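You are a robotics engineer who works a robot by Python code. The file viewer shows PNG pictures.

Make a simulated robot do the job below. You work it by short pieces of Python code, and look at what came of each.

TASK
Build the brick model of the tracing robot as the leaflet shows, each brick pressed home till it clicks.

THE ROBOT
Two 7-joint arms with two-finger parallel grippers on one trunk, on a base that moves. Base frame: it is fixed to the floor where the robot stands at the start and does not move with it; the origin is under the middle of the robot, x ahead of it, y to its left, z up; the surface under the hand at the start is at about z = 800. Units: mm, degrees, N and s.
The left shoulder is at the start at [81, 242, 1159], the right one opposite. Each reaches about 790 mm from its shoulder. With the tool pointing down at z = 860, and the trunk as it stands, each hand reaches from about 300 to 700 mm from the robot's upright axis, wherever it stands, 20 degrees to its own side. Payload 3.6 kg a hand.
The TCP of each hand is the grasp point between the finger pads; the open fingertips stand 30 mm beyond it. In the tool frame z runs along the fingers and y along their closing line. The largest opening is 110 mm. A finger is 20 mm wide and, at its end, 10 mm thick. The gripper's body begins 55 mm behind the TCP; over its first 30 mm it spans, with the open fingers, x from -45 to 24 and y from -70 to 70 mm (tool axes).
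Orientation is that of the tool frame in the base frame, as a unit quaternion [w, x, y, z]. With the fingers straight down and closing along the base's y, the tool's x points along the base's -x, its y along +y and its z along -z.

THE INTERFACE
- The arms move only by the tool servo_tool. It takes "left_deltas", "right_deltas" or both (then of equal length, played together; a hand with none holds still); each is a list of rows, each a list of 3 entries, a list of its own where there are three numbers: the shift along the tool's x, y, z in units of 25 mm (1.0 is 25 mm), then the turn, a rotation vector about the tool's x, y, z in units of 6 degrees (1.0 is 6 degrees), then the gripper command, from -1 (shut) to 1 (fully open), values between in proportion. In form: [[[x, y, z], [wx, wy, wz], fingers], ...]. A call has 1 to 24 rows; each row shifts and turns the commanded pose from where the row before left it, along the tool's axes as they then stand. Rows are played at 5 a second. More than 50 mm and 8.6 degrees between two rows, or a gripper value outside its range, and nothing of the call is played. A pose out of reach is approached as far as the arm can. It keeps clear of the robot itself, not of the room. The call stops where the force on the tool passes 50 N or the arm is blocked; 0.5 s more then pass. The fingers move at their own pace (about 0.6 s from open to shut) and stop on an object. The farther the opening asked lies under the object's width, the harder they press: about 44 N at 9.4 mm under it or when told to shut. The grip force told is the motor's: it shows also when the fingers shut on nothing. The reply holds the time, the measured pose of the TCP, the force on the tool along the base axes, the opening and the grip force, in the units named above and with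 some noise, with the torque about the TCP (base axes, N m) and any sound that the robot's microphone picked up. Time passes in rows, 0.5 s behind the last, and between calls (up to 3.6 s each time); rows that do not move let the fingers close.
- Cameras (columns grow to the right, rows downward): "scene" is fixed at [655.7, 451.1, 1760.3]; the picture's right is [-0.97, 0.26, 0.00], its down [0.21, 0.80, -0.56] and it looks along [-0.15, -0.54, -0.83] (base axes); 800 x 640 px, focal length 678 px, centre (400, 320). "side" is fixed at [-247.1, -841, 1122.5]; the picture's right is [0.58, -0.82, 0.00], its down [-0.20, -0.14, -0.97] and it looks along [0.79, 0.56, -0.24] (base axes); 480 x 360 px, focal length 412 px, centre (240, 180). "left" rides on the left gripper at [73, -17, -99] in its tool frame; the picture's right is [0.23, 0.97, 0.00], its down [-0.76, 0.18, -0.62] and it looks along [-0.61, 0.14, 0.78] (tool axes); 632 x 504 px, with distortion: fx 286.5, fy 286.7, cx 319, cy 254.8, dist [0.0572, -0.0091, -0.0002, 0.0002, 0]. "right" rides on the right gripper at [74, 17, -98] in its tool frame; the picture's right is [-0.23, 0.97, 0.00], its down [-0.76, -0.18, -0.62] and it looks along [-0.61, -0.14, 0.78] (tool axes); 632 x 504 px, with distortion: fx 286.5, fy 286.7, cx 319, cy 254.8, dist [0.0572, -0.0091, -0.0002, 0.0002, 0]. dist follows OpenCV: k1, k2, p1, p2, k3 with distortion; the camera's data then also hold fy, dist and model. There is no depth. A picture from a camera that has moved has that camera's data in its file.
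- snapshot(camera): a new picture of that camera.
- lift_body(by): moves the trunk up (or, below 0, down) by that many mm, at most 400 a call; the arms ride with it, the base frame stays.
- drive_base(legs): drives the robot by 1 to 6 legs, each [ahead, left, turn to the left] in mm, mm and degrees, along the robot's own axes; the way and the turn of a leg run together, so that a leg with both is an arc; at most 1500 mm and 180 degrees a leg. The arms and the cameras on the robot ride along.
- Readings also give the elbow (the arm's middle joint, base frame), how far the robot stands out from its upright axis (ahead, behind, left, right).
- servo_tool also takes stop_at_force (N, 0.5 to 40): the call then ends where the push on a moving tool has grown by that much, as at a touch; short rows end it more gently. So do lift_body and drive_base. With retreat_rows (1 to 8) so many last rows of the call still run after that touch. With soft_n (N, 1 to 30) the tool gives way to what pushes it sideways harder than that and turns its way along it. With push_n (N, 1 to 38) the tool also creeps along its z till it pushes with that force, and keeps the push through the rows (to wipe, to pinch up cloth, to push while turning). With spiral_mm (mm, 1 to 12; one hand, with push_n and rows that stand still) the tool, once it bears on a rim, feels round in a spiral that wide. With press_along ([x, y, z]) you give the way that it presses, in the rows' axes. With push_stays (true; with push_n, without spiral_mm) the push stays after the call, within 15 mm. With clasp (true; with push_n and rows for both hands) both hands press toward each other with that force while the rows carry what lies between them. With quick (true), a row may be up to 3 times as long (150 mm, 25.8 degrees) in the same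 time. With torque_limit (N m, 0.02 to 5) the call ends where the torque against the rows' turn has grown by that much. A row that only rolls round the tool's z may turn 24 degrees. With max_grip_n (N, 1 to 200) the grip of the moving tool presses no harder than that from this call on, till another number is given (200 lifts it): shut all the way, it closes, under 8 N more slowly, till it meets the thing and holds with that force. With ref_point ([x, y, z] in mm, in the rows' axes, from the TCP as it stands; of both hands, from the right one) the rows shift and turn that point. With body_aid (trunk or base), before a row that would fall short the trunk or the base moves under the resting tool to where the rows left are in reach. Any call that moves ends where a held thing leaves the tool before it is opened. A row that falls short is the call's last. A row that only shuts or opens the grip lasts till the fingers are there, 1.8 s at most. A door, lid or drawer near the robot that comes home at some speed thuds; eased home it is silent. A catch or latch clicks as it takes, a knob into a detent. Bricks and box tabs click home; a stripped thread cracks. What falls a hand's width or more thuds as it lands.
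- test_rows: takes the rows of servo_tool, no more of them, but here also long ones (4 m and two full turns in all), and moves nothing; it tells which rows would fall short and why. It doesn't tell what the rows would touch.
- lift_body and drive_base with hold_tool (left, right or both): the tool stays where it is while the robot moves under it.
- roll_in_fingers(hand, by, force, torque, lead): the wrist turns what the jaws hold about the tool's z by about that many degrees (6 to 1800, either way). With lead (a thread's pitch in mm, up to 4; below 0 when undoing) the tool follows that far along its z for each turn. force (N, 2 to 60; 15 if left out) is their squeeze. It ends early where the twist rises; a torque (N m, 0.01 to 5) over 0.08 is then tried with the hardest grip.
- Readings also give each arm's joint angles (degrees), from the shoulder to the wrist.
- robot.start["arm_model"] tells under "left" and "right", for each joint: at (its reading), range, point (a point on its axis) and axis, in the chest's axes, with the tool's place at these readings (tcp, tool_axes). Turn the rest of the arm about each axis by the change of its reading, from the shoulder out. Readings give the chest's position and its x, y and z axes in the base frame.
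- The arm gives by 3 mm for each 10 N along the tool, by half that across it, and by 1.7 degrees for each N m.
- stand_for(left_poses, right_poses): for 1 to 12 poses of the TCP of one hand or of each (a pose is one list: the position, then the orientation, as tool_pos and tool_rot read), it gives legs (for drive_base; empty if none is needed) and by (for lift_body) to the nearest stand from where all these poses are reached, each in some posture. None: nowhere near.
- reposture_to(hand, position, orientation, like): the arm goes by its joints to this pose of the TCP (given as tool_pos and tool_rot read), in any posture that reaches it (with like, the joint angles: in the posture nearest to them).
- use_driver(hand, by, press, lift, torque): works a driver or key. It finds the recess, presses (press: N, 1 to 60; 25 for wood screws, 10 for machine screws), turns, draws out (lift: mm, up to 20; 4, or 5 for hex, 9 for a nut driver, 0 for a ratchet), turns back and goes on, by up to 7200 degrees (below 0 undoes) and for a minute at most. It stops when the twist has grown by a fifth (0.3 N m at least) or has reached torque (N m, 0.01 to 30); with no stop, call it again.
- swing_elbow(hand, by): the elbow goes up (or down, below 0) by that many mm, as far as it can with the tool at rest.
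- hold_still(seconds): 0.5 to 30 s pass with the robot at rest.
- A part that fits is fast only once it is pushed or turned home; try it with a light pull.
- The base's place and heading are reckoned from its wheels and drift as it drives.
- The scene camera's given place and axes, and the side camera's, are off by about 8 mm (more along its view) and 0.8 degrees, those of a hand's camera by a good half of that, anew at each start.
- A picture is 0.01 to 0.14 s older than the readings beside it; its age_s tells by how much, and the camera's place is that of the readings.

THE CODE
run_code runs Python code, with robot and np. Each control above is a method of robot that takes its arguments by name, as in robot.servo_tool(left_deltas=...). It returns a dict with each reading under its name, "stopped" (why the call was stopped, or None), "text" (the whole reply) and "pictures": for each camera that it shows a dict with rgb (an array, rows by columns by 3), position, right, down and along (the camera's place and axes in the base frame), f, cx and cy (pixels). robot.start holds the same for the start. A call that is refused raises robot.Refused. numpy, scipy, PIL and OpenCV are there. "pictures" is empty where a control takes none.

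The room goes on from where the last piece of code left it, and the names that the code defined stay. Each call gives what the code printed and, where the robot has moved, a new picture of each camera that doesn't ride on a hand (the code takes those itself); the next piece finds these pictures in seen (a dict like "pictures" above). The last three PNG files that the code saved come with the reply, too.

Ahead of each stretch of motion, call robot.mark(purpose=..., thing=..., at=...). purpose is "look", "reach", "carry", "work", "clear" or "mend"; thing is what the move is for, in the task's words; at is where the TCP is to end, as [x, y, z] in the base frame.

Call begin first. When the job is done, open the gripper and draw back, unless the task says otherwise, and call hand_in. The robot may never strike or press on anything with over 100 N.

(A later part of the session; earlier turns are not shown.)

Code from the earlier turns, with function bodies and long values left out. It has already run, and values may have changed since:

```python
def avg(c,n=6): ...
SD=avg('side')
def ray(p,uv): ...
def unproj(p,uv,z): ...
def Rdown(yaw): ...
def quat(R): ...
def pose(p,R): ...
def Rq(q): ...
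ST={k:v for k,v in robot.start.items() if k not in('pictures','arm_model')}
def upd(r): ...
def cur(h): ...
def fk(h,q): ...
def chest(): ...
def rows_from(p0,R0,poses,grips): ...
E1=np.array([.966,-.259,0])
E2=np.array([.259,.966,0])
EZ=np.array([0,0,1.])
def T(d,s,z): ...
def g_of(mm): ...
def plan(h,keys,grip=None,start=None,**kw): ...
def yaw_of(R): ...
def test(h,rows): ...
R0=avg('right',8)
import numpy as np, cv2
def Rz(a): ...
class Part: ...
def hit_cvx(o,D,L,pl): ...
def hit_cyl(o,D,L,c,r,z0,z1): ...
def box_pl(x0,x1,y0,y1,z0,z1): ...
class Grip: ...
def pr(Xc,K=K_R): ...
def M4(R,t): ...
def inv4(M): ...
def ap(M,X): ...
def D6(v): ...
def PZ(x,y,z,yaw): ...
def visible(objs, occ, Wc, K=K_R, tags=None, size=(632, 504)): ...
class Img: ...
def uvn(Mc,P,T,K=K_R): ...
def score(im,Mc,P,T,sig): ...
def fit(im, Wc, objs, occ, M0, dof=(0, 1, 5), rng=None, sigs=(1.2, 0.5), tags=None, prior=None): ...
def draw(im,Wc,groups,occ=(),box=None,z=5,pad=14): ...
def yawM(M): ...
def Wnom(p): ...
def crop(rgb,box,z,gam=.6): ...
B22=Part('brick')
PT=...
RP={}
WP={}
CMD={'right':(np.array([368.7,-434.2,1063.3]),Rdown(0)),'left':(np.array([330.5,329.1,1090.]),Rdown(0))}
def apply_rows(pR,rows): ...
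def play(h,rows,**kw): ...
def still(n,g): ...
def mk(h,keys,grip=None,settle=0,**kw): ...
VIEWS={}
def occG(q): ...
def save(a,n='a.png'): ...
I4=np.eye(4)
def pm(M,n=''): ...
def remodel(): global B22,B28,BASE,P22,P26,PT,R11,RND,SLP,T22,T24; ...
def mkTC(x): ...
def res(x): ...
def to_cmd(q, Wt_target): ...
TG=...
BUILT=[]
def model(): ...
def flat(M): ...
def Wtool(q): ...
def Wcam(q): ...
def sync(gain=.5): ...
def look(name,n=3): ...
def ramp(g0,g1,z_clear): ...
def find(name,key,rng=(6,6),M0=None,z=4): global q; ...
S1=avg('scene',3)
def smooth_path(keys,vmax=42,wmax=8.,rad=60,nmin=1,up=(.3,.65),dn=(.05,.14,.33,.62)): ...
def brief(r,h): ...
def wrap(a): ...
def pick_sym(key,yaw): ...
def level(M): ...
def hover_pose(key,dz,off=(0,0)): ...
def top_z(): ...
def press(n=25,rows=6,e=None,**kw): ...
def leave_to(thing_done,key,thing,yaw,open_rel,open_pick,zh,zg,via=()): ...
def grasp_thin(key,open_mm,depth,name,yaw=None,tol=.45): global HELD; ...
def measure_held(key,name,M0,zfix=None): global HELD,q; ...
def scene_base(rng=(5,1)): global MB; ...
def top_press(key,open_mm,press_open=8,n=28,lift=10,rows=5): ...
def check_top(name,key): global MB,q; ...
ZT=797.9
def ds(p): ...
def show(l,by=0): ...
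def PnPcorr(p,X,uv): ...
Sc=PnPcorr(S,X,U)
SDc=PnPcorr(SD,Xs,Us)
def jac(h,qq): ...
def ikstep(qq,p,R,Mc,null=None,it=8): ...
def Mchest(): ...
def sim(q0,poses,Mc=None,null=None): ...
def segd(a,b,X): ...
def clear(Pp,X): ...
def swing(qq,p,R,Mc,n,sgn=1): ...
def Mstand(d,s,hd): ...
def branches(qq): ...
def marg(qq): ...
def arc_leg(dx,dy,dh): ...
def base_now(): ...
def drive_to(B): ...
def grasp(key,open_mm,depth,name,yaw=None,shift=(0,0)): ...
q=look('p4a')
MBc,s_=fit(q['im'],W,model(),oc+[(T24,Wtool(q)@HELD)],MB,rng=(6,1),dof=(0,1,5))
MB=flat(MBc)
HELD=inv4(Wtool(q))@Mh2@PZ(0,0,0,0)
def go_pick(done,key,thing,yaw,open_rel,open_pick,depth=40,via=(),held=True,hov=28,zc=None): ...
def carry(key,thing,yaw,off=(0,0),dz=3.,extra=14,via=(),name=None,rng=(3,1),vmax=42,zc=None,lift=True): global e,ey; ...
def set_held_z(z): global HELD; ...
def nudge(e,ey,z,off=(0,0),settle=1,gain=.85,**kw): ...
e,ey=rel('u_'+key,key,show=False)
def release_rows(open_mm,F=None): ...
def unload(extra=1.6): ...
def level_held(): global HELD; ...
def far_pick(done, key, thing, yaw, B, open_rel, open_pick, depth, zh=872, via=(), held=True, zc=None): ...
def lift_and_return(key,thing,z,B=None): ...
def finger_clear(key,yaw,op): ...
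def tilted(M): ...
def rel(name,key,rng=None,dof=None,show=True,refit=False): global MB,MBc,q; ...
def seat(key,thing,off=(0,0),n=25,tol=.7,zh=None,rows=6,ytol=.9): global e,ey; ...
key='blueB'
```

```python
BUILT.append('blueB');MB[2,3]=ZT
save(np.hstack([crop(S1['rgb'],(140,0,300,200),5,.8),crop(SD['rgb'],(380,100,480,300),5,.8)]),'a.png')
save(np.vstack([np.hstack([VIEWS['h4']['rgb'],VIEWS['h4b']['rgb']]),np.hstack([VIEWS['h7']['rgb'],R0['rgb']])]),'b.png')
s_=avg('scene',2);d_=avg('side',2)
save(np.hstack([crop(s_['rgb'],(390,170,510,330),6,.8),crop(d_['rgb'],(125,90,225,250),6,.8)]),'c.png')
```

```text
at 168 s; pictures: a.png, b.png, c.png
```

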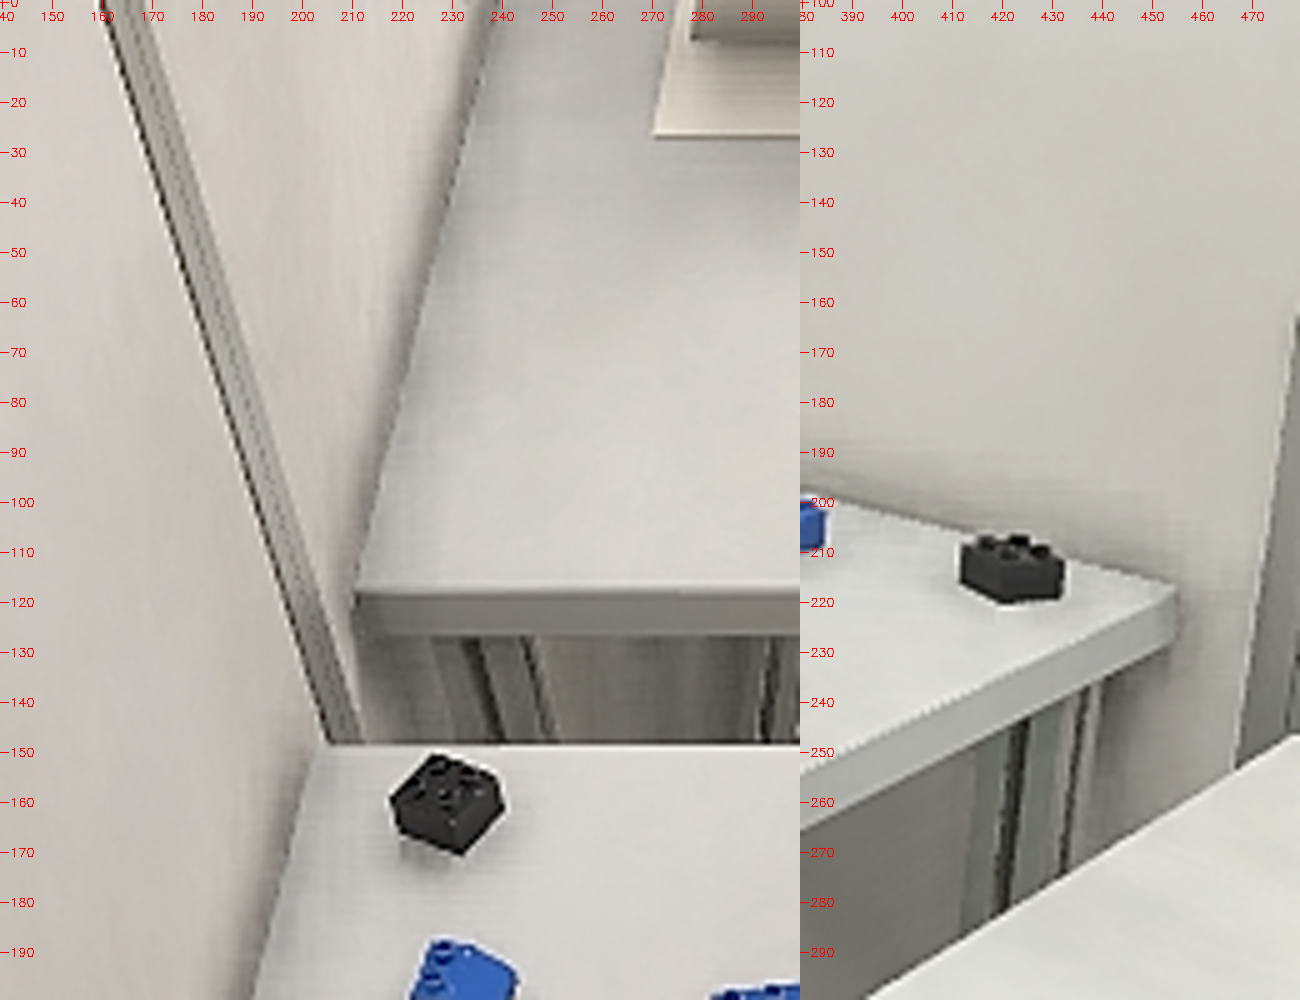

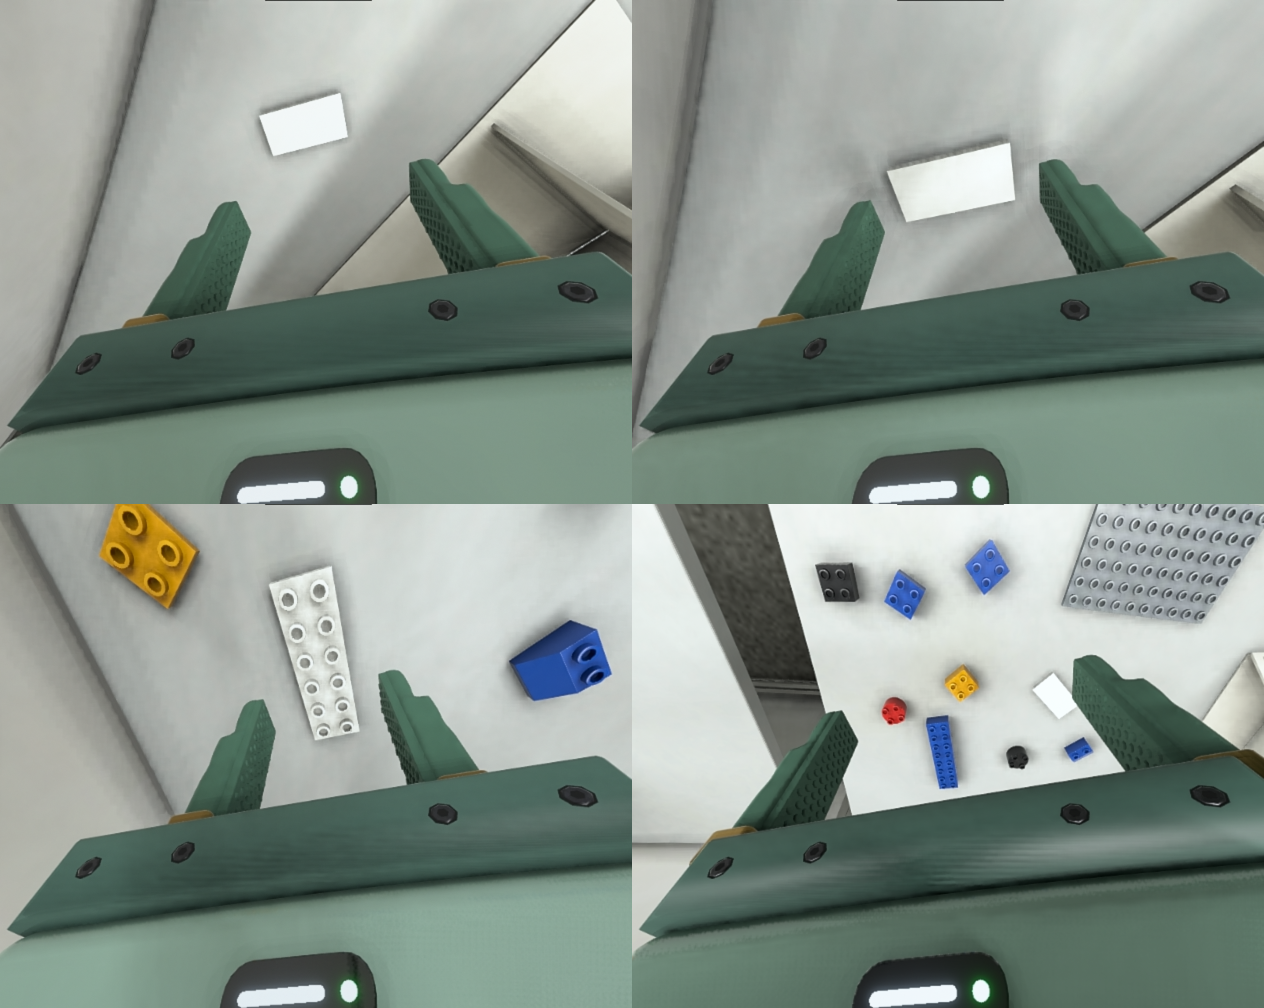

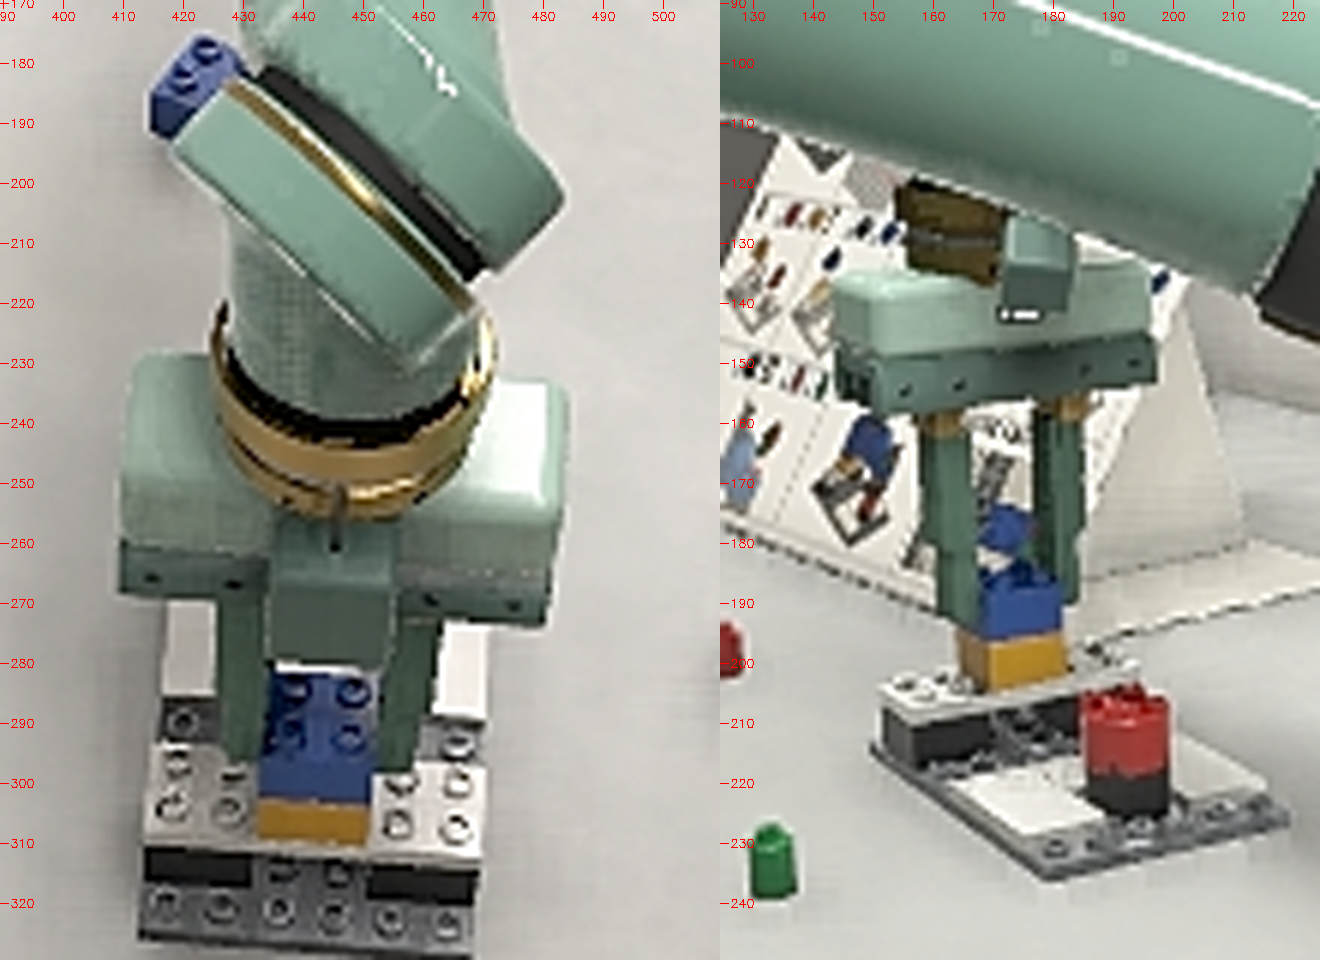

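```python
def vline(obs):
    A=[];b=[]
    for p,uv in obs:
        d=ray(p,uv)[0][:2];n=np.array([-d[1],d[0]])/np.linalg.norm(d);A.append(n);b.append(n@p['position'][:2])
    x=np.linalg.lstsq(np.array(A),np.array(b),rcond=None)[0];return x,ds(x),np.round(np.array(A)@x-b,1)
print('post left',vline([(Sc,(160,1)),(Sc,(205,148)),(SDc,(478.5,164)),(SDc,(466.3,253))]))
print('post right',[ds(unproj(Sc,uv,z)) for uv,z in(((212.5,148),798),((205,148),798))])
for n,uvs in(('h4',[(152,10),(110,170),(60,340)]),('h7',[(20,12),(100,165),(170,305)])):
    v=dict(VIEWS[n]);W=Wcam(VIEWS[n]);v.update(position=W[:3,3],right=W[:3,0],down=W[:3,1],along=W[:3,2]);print(n,[ds(unproj(v,uv,798)) for uv in uvs])
HAND=np.array([[x,y,z] for x in(-24,24) for y in(-57,57) for z in(-55,-95)]+[[-45,y,z] for y in(-18,18) for z in(-50,-95)]+[[x,y,z] for x in(55,95) for y in(-8,34) for z in(-85,-125)]+[[52*np.cos(a),52*np.sin(a),-190] for a in np.arange(12)*.5236])
for k in('blkA','orgP','slope'):
    for j in range(4):
        yw=wrap(yawM(WP[k])+90*j);X=ap(M4(Rdown(yw),np.r_[WP[k][:2,3],835]),HAND);print(k,round(yw),'reaches d =',np.round((X@E1).max()),'body only',np.round((X[:12]@E1).max()))
```

```text
post left (array([ 760.7, -752.1]), array([ 930., -530.]), array([ 0.2, -0.2, -0.5,  0.5]))
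post right [array([ 904., -502.]), array([ 920., -503.])]
h4 [array([930., 207.]), array([932., 336.]), array([934., 632.])]
h7 [array([ 926., -192.]), array([ 928., -124.]), array([931.,   2.])]
blkA -43 reaches d = 913.0 body only 909.0
blkA 47 reaches d = 922.0 body only 922.0
blkA 137 reaches d = 948.0 body only 909.0
blkA -133 reaches d = 936.0 body only 922.0
orgP 32 reaches d = 932.0 body only 932.0
orgP 122 reaches d = 949.0 body only 931.0
orgP -148 reaches d = 964.0 body only 932.0
orgP -58 reaches d = 931.0 body only 931.0
slope 160 reaches d = 934.0 body only 868.0
slope -110 reaches d = 898.0 body only 898.0
slope -20 reaches d = 891.0 body only 885.0
slope 70 reaches d = 898.0 body only 898.0
at 168 s; pictures: none, as the robot has not moved
```

```python
for uv in[(221,352),(230,352),(243,345),(256,340),(36,225),(46,225),(50,300),(60,300),(413,255),(438,245)]:
    d=ray(SDc,uv)[0];o=SDc['position'];o2=np.array([o@E1,o@E2]);d2=np.array([d@E1,d@E2])
    print(uv,'at d=280/300/330: s=',[round(o2[1]+d2[1]*(x-o2[0])/d2[0]) for x in(280,300,330)],' at s=-470/-450/-420: d=',[round(o2[0]+d2[0]*(x-o2[1])/d2[1]) for x in(-470,-450,-420)])
for uv in[(520,118),(475,128),(495,128),(211,118),(228,128),(250,128)]: print(uv,ds(unproj(Sc,uv,798 if uv[1]<120 else 730)))
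save(np.hstack([crop(SD['rgb'],(190,290,290,360),8,.6),crop(S1['rgb'],(450,100,540,170),8,.6)]))
```

```text
(221, 352) at d=280/300/330: s= [-469, -441, -400]  at s=-470/-450/-420: d= [279, 294, 316]
(230, 352) at d=280/300/330: s= [-489, -463, -424]  at s=-470/-450/-420: d= [295, 310, 333]
(243, 345) at d=280/300/330: s= [-517, -493, -457]  at s=-470/-450/-420: d= [319, 336, 361]
(256, 340) at d=280/300/330: s= [-542, -520, -486]  at s=-470/-450/-420: d= [345, 362, 389]
(36, 225) at d=280/300/330: s= [565, 663, 809]  at s=-470/-450/-420: d= [68, 72, 78]
(46, 225) at d=280/300/330: s= [429, 518, 651]  at s=-470/-450/-420: d= [77, 81, 88]
(50, 300) at d=280/300/330: s= [512, 606, 747]  at s=-470/-450/-420: d= [71, 75, 82]
(60, 300) at d=280/300/330: s= [379, 464, 591]  at s=-470/-450/-420: d= [80, 85, 92]
(413, 255) at d=280/300/330: s= [-727, -718, -703]  at s=-470/-450/-420: d= [803, 844, 905]
(438, 245) at d=280/300/330: s= [-745, -737, -724]  at s=-470/-450/-420: d= [920, 966, 1036]
(520, 118) [ 249. -592.]
(475, 128) [ 337. -643.]
(495, 128) [ 292. -642.]
(211, 118) [ 922. -599.]
(228, 128) [ 906. -649.]
(250, 128) [ 856. -649.]
at 168 s; pictures: a.png
```

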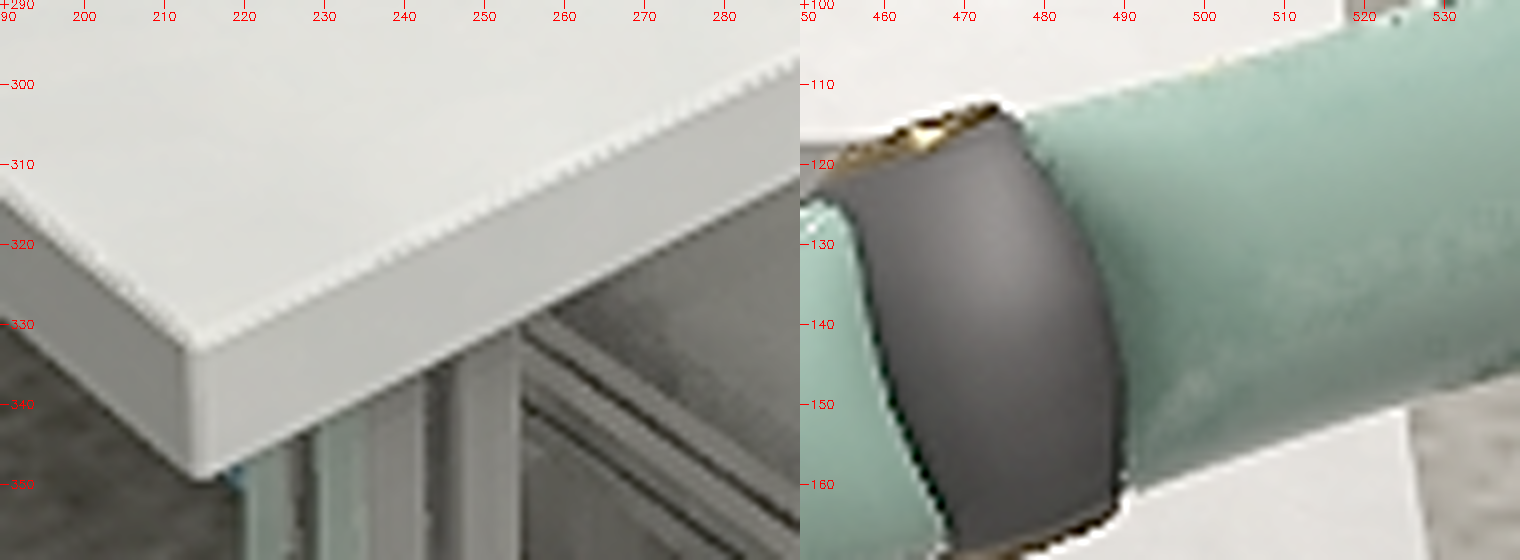

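```python
print('button',ds(unproj(Sc,(376,46),820)))
def far_pick(done,key,thing,yaw,B,open_rel,open_pick,depth,zh=872,via=(),zc=None,gshift=np.zeros(3),short=0):
    Bn=base_now();D=Bn@inv4(B);gw=np.r_[WP[key][:2,3],ZT+depth]+gshift;tw=gw-E1*short;tw[2]=zh;tgt=ap(D,tw);yr=yaw+yawM(D)
    p,R=cur('right');rr,st=release_rows(open_rel)
    if zc is None: zc=max(top_z()+32+20,p[2]+28)
    keys=[(np.r_[p[:2],zc+6],R)]
    pts=[p[:2]]+[np.array(v[:2],float) for v in via]+[tgt[:2]];L=np.r_[0,np.cumsum([np.linalg.norm(b-a) for a,b in zip(pts[:-1],pts[1:])])];y0=yaw_of(R);y0=yr+wrap(y0-yr)
    for v,l in zip(via,L[1:]): keys.append((np.r_[v[:2],v[2] if len(v)>2 else zc],Rdown(y0+(yr-y0)*l/L[-1])))
    keys+=[(tgt,Rdown(yr))]
    rows=plan('right',keys,ramp(g_of(open_rel),g_of(open_pick),min(zc-14,p[2]+24)),start=st,rad=30,dn=(.25,.6),vmax=46)
    t=test('right',rr+rows);print(tgt,t)
    t2=robot.test_rows(right_deltas=rows_from(*CMD['right'],keys+[(ap(D,gw),Rdown(yr))],[0]*9))['text'];print(t2)
    if 'every row' not in t or 'every row' not in t2: return None
    robot.mark(purpose='clear',thing=done,at=[float(x) for x in keys[0][0]]);r=play('right',rr)
    robot.mark(purpose='reach',thing=thing,at=[float(x) for x in gw])
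    r=play('right',rows)
    if r['stopped']: return r
    return drive_to(B)
key='blkA';WP[key]=WP[key]@PZ(0,0,0,90);print(yawM(WP[key]))
gsh=Rdown(47)[:,1]*16
r=far_pick('blue 2x2 brick',key,'third black 2x2 brick',47,Mstand(72,-200,38),42,80,38,zh=880,via=[(410,-370)],gshift=gsh,short=22)
if r: M=find('h11',key,rng=(8,4));print(ds(M[:2,3]));save(q['rgb'],'b.png')
```

```text
button [ 565. -828.]
46.5896287179687
[ 256.3 -749.5  880. ] 19 rows: every row is in reach
every row is in reach
t=169.5 right p=[ 405.6 -183.   889.3] yaw=68.7 F=[0.6, 0.2, 0.5] T=[-0.01, 0.03, 0.0] open=42.3 gf=0.0 stopped=None []
t=173.2 right p=[ 257.  -749.8  882.5] yaw=9.4 F=[-0.1, 0.2, 0.1] T=[0.06, 0.02, 0.01] open=80.0 gf=0.0 stopped=None []
t=175.5 right p=[ 695.9 -619.9  883.3] yaw=48.7 F=[0.3, -0.1, 0.5] T=[-0.03, -0.02, -0.03] open=80.0 gf=0.1 stopped=None []
base [15.7, -206.2, 39.8] [  69. -195.] elbow [428.1, -590.1, 1181.5]
h11 tool [ 695.9 -619.9  883.3] yaw 48.65 [-0.  -0.4] read-cmd [0. 0. 0.] elbow [428.1, -590.1, 1181.5]
blkA 3.76 [713.51, -661.25, 797.9] yaw 47.63 tilt [0.0, 0.0]
  free z 3.78 [713.81, -661.27, 797.21] yaw 47.59 tilt [0.0, 0.0]
[ 861. -454.]
at 176 s; pictures: scene, side, a.png, b.png
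```

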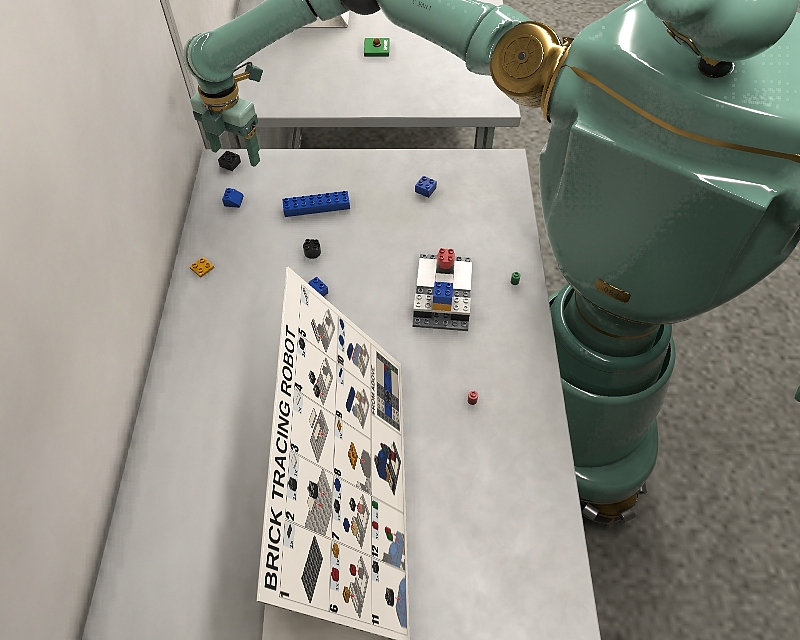

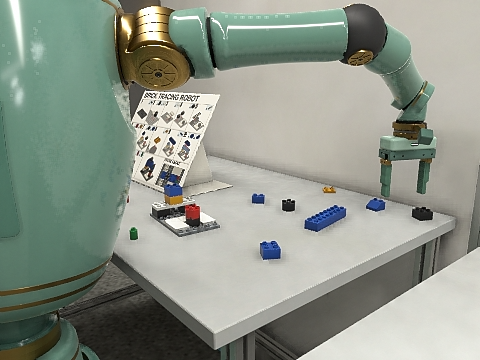

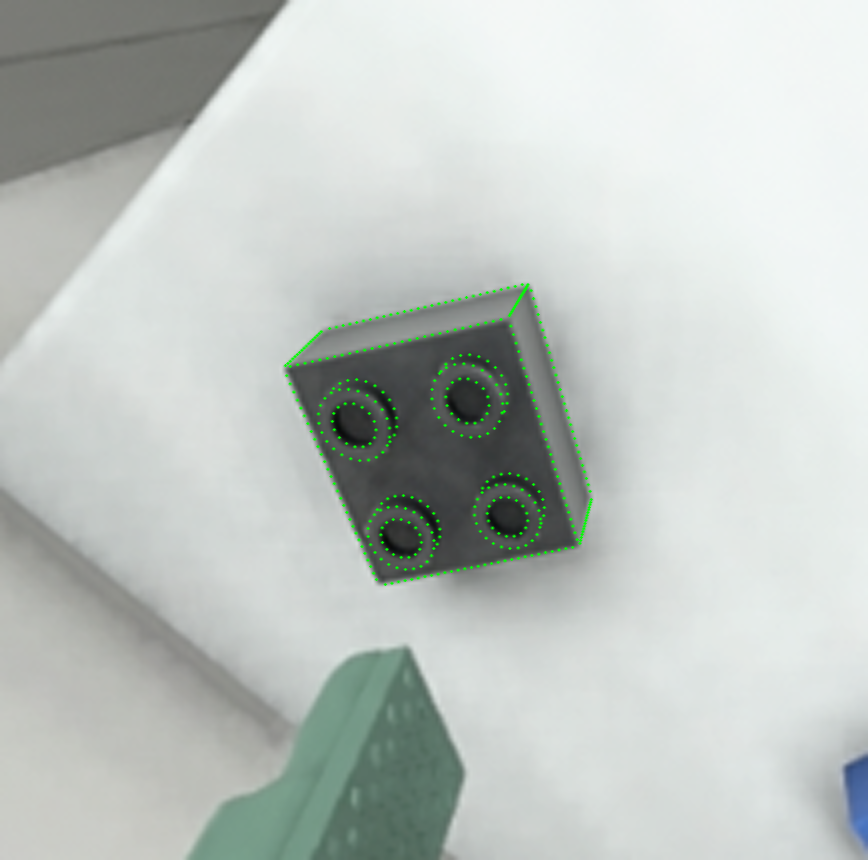

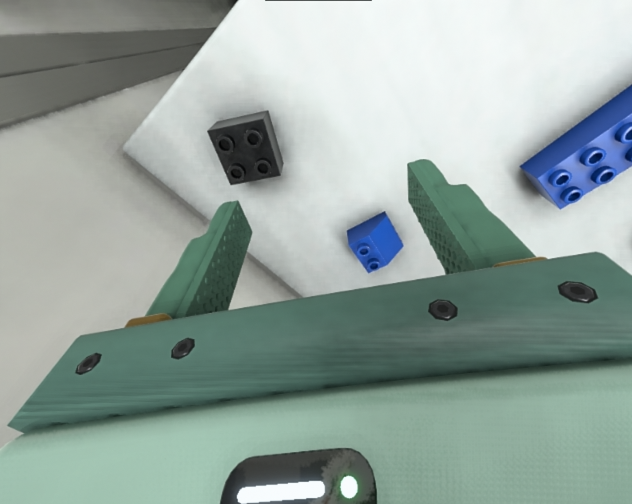

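```python
def grasp_off(key,yaw,yoff,open_mm,depth,name):
    M=WP[key];Rg=Rdown(yaw);pg=np.r_[M[:2,3],ZT+depth]+Rg[:,1]*yoff
    X=ap(M4(Rg,pg),HAND);print('hand reaches d',(X@E1).max())
    rows=mk('right',[(pg+EZ*36,Rg),(pg,Rg)],g_of(open_mm),vmax=24,rad=12);t=test('right',rows);print(t)
    assert 'every row' in t
    for o_ in np.linspace(open_mm,34,4)[1:]: rows+=still(1,g_of(o_))
    r=play('right',rows+still(1,-1))
    return measure_held(key,name,M)
grasp_off(key,yawM(WP[key]),14,76,38,'g11');
```

```text
hand reaches d 909.7431032500881
7 rows: every row is in reach
t=178.9 right p=[ 701.1 -653.3  836.9] yaw=47.5 F=[0.1, -0.8, 2.0] T=[0.0, -0.01, -0.02] open=30.7 gf=44.0 stopped=None []
g11 tool [ 701.1 -653.3  836.9] yaw 47.55 [-0.1  0.1] read-cmd [-2.1 -1.5  1. ] elbow [452.0, -569.6, 1142.2]
HELD z fixed 3.55 [-1.33, -0.12, 38.96] yaw 178.16 tilt [0.03, 0.14]
HELD z free 3.56 [-1.1, -0.07, 38.52] yaw 178.09 tilt [0.03, 0.14]
at 179 s; pictures: scene, side, a.png
```

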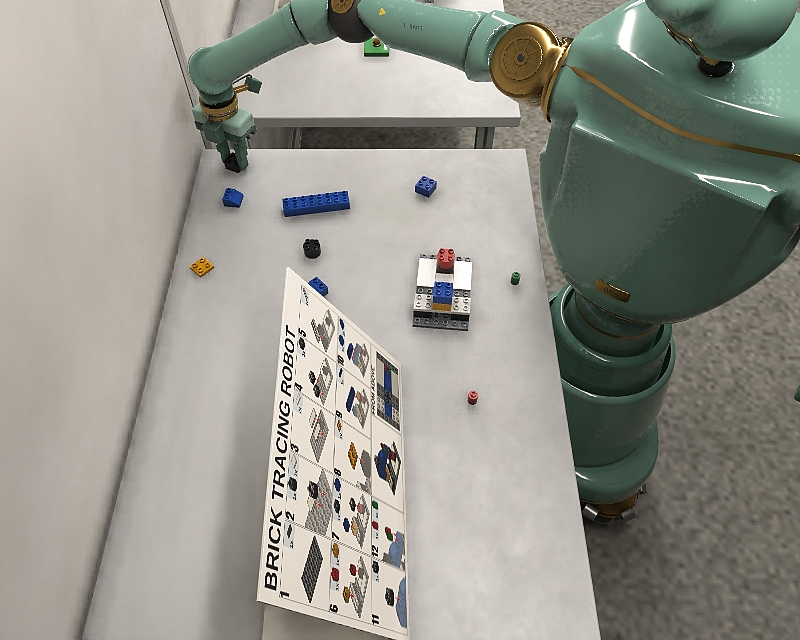

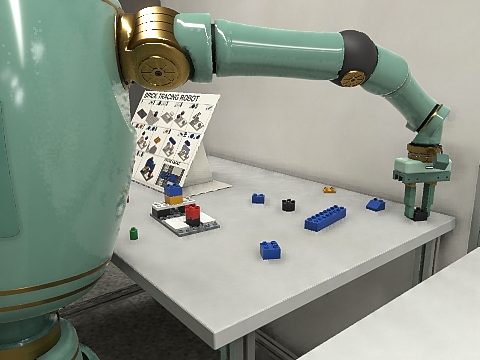

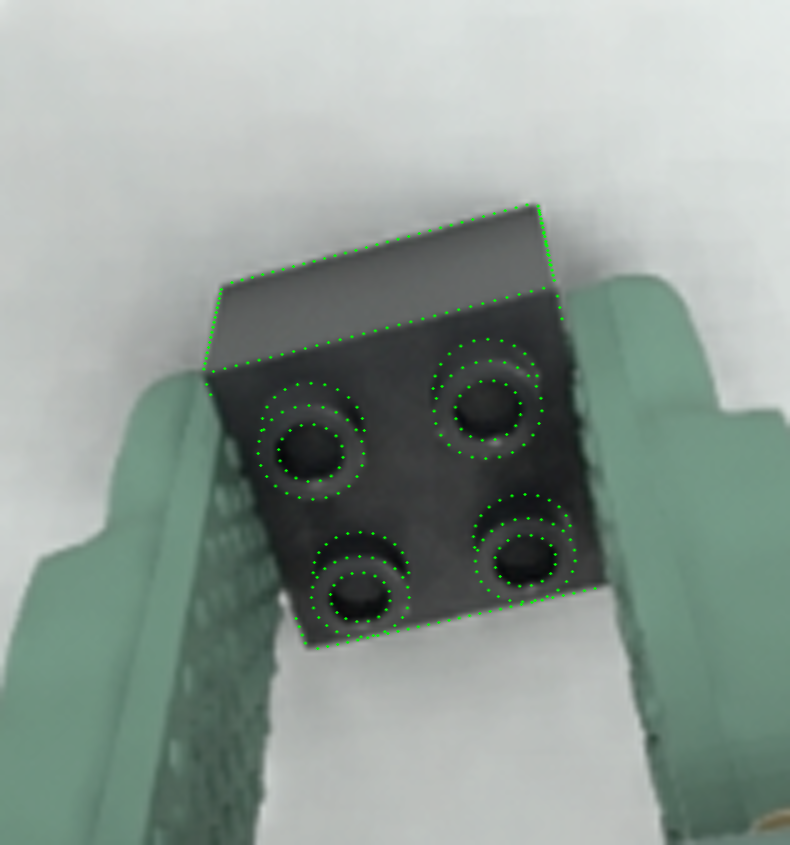

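```python
r=lift_and_return(key,'third black 2x2 brick',890)
def remeasure(key,name,bias):
    global HELD,q
    q=look(name);Wt=Wtool(q);pt=PT[key];yd=(5,) if pt.nx>1 else ()
    M6,s6=fit(q['im'],Wcam(q),[(pt,I4)],occG(q),Wt@HELD,dof=(0,1,2,3,4)+yd);pm(inv4(Wt)@M6,'6d %.2f'%s6)
    level_held();M,s_=fit(q['im'],Wcam(q),[(pt,I4)],occG(q),Wt@HELD,dof=(0,1,2)+yd);HELD=inv4(Wt)@M;pm(HELD,'4d %.2f'%s_)
    set_held_z(HELD[2,3]+bias)
remeasure(key,'g11b',-.7)
r=carry(key,'third black 2x2 brick',69,lift=False,dz=3.5,rng=(5,1),via=[(335,-420,905)],zc=912,vmax=46)
```

```text
t=180.1 right p=[ 680.9 -638.3  891.3] yaw=47.5 F=[-0.4, -1.0, 0.8] T=[0.01, 0.03, 0.01] open=30.7 gf=44.1 stopped=None []
t=182.4 right p=[ 238.3 -764.5  891.6] yaw=7.6 F=[0.3, 0.7, 0.3] T=[0.02, 0.01, -0.02] open=30.7 gf=44.0 stopped=None []
base [8.7, -8.0, -0.2] [10. -5.] elbow [65.5, -559.5, 1192.1]
g11b tool [ 238.3 -764.5  891.6] yaw 7.65 [0.1 0.2] read-cmd [0. 0. 0.] elbow [65.5, -559.5, 1192.1]
6d 4.03 [-1.21, -0.14, 38.72] yaw 178.35 tilt [0.01, 0.16]
4d 4.03 [-1.19, -0.08, 38.71] yaw 178.28 tilt [-0.0, 0.0]
[ 371.3 -272.9  888.4] 67.3 17 rows: every row is in reach
t=186.2 right p=[ 373.1 -272.2  887.8] yaw=67.2 F=[0.3, 0.0, 0.1] T=[0.02, 0.0, 0.02] open=30.1 gf=43.9 stopped=None []
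p_blkA tool [ 373.1 -272.2  887.8] yaw 67.19 [-0.3  0.1] read-cmd [ 0.9  0.4 -0.3] elbow [216.1, -515.4, 1052.0]
   base [ 390.1 -226.9  798.1] -20.94 [-0.13, 0.16] sc 3.34 3.33 | held off [0.27, 0.32, 6.82] yaw -0.16 (6d-4d [0.01, -0.04, -0.08] )
   held moved 3.15 [-1.33, 0.36, 0.0] yaw -1.11 tilt [0.0, 0.0]
at 186 s; pictures: scene, side, a.png
```

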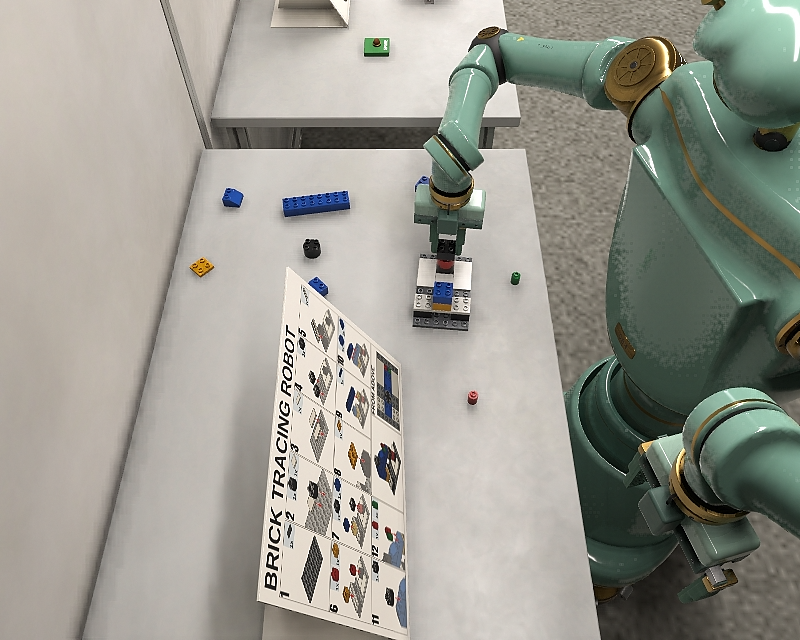

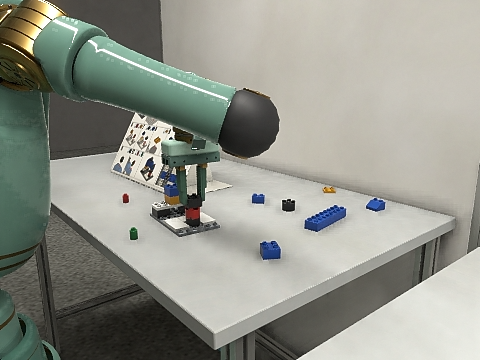

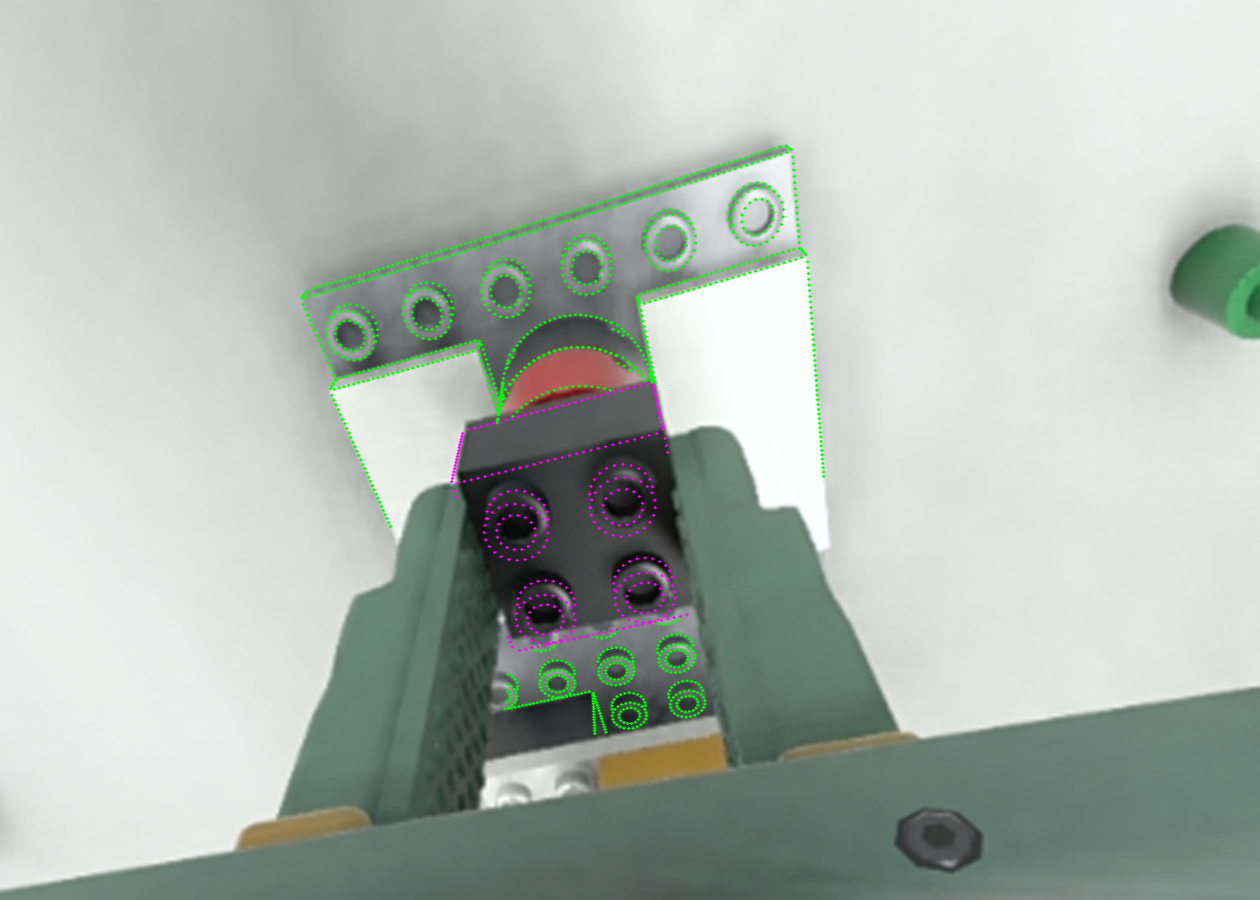

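```python
q=look('p11b',6);Wt=Wtool(q);W=Wcam(q);oc=occG(q)+[(p_,MBc@m_) for p_,m_ in model()[1:]]
M0=Wt@HELD@PZ(-1.33,.36,0,-1.1)
for dof in((0,1,5),(0,1,2,5),range(6)):
    M,s_=fit(q['im'],W,[(B22,I4)],oc,M0,dof=dof);pm(inv4(Wt)@M,'%s %.3f'%(dof,s_))
best=None
for tx in(-6,-3,0,3,6):
    Mi=M0@M4(np.eye(3),[0,0,12])@D6(np.array([0,0,0,0,tx,0.]))@M4(np.eye(3),[0,0,-12])
    M,s_=fit(q['im'],W,[(B22,I4)],oc,Mi,dof=range(6));pm(inv4(Wt)@M,'%d %.3f'%(tx,s_))
    if best is None or s_>best[0]: best=(s_,M)
save(np.hstack([draw(q['im'],W,[[(B22,best[1])]],oc,box=(270,140,380,260),z=7),crop(q['rgb'],(270,140,380,260),7,.5)]))
save(crop(VIEWS['g11b']['rgb'],(270,140,380,260),7,.5),'b.png')
```

```text
p11b tool [ 373.1 -272.2  887.8] yaw 67.19 [-0.3  0.1] read-cmd [ 0.9  0.4 -0.3] elbow [216.1, -515.4, 1052.0]
(0, 1, 5) 3.169 [0.54, 0.31, 38.01] yaw 179.38 tilt [-0.0, 0.0]
(0, 1, 2, 5) 3.769 [-1.03, -0.07, 41.13] yaw 179.85 tilt [-0.0, 0.0]
range(0, 6) 3.770 [-1.04, -0.06, 41.11] yaw 179.83 tilt [0.07, -0.02]
-6 3.770 [-1.04, -0.06, 41.11] yaw 179.83 tilt [0.06, -0.02]
-3 3.770 [-1.05, -0.07, 41.13] yaw 179.84 tilt [0.05, -0.01]
0 3.770 [-1.04, -0.06, 41.11] yaw 179.83 tilt [0.07, -0.02]
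3 3.770 [-1.04, -0.06, 41.1] yaw 179.83 tilt [0.08, -0.02]
6 3.770 [-1.04, -0.06, 41.11] yaw 179.84 tilt [0.07, -0.02]
at 186 s; pictures: a.png, b.png
```

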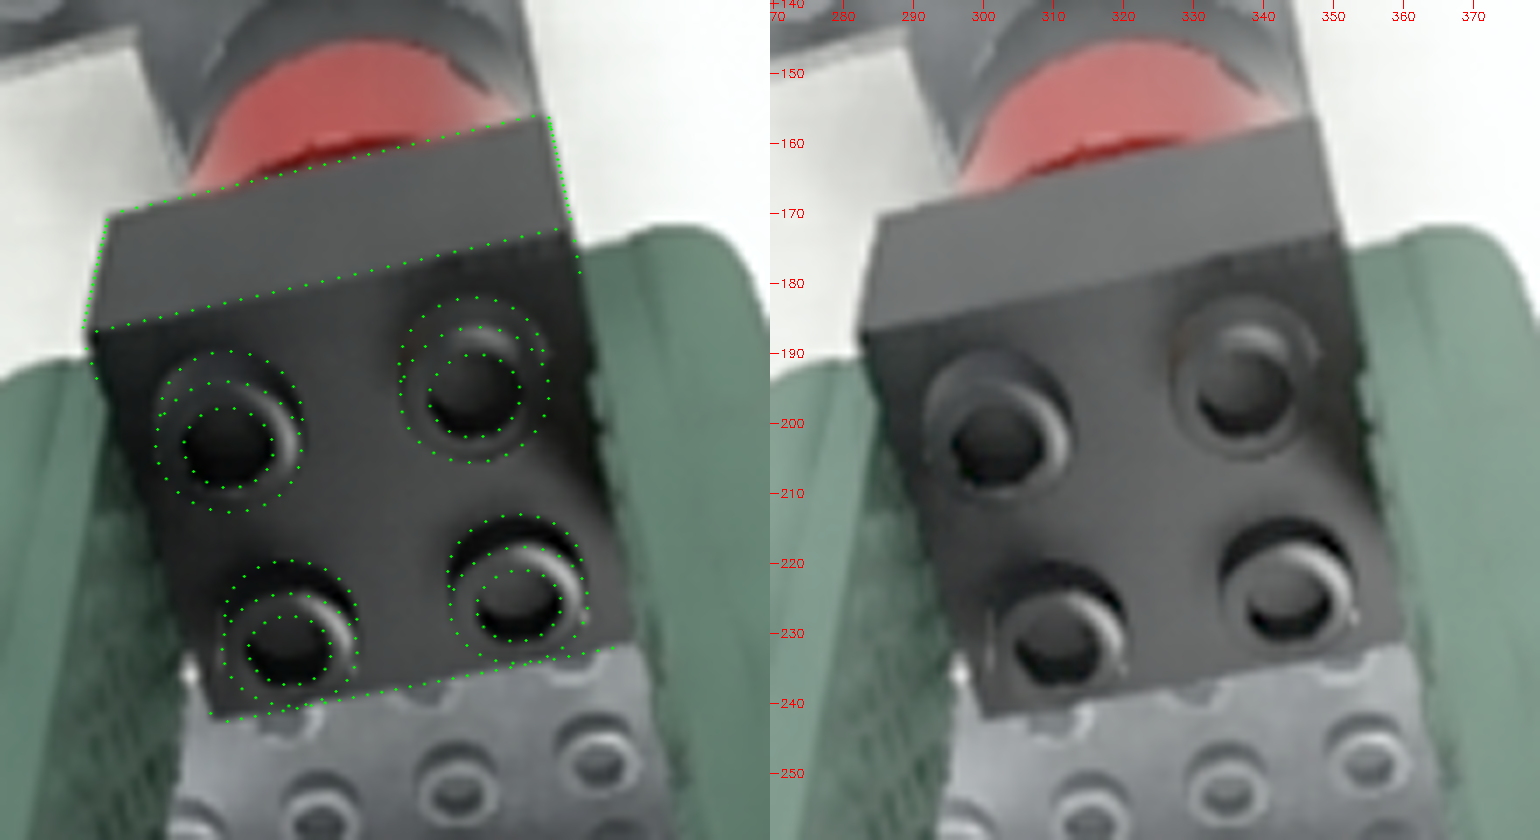

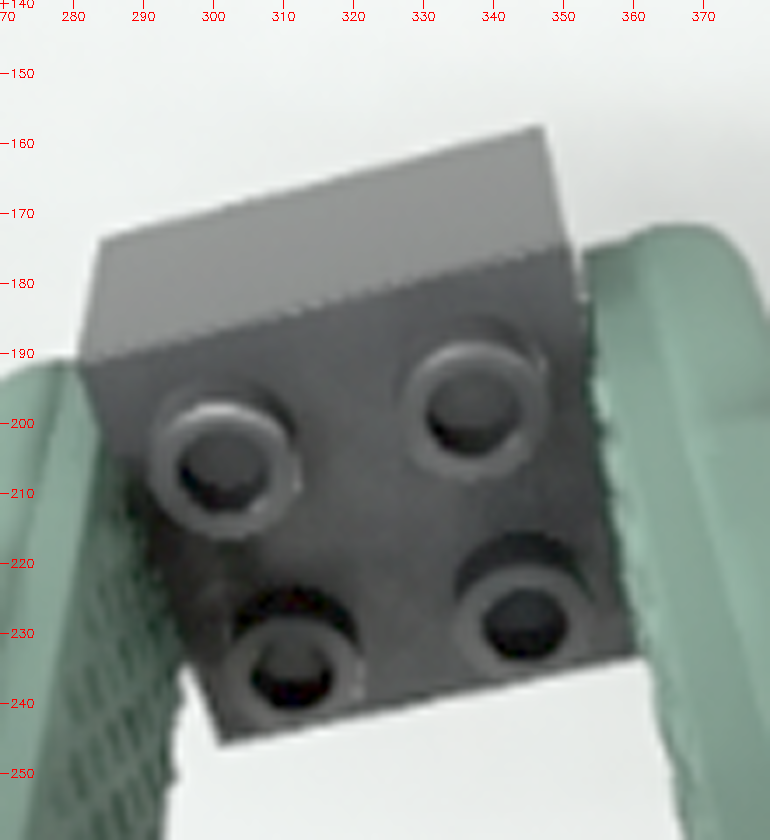

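```python
HELD=inv4(Wt)@best[1];level_held();set_held_z(HELD[2,3]-.7);pm(HELD)
e,ey=rel('p11c',key,show=False)
ok=seat(key,'third black 2x2 brick',n=25);print(ok)
```

```text
[-0.65, 0.01, 40.41] yaw 179.83 tilt [0.0, 0.0]
p11c tool [ 373.1 -272.2  887.8] yaw 67.19 [-0.3  0.1] read-cmd [ 0.9  0.4 -0.3] elbow [216.1, -515.4, 1052.0]
   base [ 390.1 -226.9  798.1] -20.93 [-0.03, 0.13] sc 3.28 3.29 | held off [0.16, 0.17, 4.44] yaw -1.71 (6d-4d [-0.04, -0.01, -0.14] )
t=187.2 right p=[ 372.7 -272.3  888.3] yaw=69.1 F=[0.5, 0.5, -0.8] T=[0.03, -0.01, 0.0] open=30.1 gf=44.1 stopped=None []
n_blkA tool [ 372.7 -272.3  888.3] yaw 69.05 [-0.2  0.1] read-cmd [ 0.6  0.3 -0.9] elbow [218.0, -515.7, 1055.0]
   base [ 390.9 -226.6  798. ] -20.89 [-0.21, 0.17] sc 3.34 3.34 | held off [-0.72, -0.62, 5.05] yaw 0.10 (6d-4d [0.08, -0.03, -0.06] )
t=187.7 right p=[ 373.1 -272.3  887.8] yaw=68.9 F=[0.6, -0.6, -0.6] T=[0.0, -0.04, 0.05] open=30.1 gf=44.4 stopped=None []
n_blkA tool [ 373.1 -272.3  887.8] yaw 68.97 [-0.3  0.1] read-cmd [ 0.5  0.1 -1.4] elbow [218.6, -517.1, 1051.9]
   base [ 391.  -226.6  797.9] -21.01 [-0.28, 0.19] sc 3.25 3.26 | held off [-0.29, -0.51, 4.69] yaw 0.13 (6d-4d [0.14, -0.02, -0.06] )
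t=189.1 right p=[ 372.4 -271.6  882.6] yaw=69.0 F=[-4.2, -2.6, 26.0] T=[-0.08, 0.17, -0.01] open=30.1 gf=43.9 stopped=None ['heard: click']
s_blkA tool [ 372.4 -271.6  882.6] yaw 68.95 [-0.  0.] read-cmd [0. 0. 0.] elbow [216.9, -517.2, 1050.1]
   base [ 389.9 -226.6  797.6] -21.06 [-0.18, 0.09] sc 3.32 3.32 | held off [-0.09, 0.31, -0.21] yaw 0.17 (6d-4d [0.02, 0.0, 0.01] )
   held moved 3.69 [0.03, -0.03, 0.0] yaw -0.10 tilt [-0.0, -0.0]
True
at 189 s; pictures: scene, side, a.png
```

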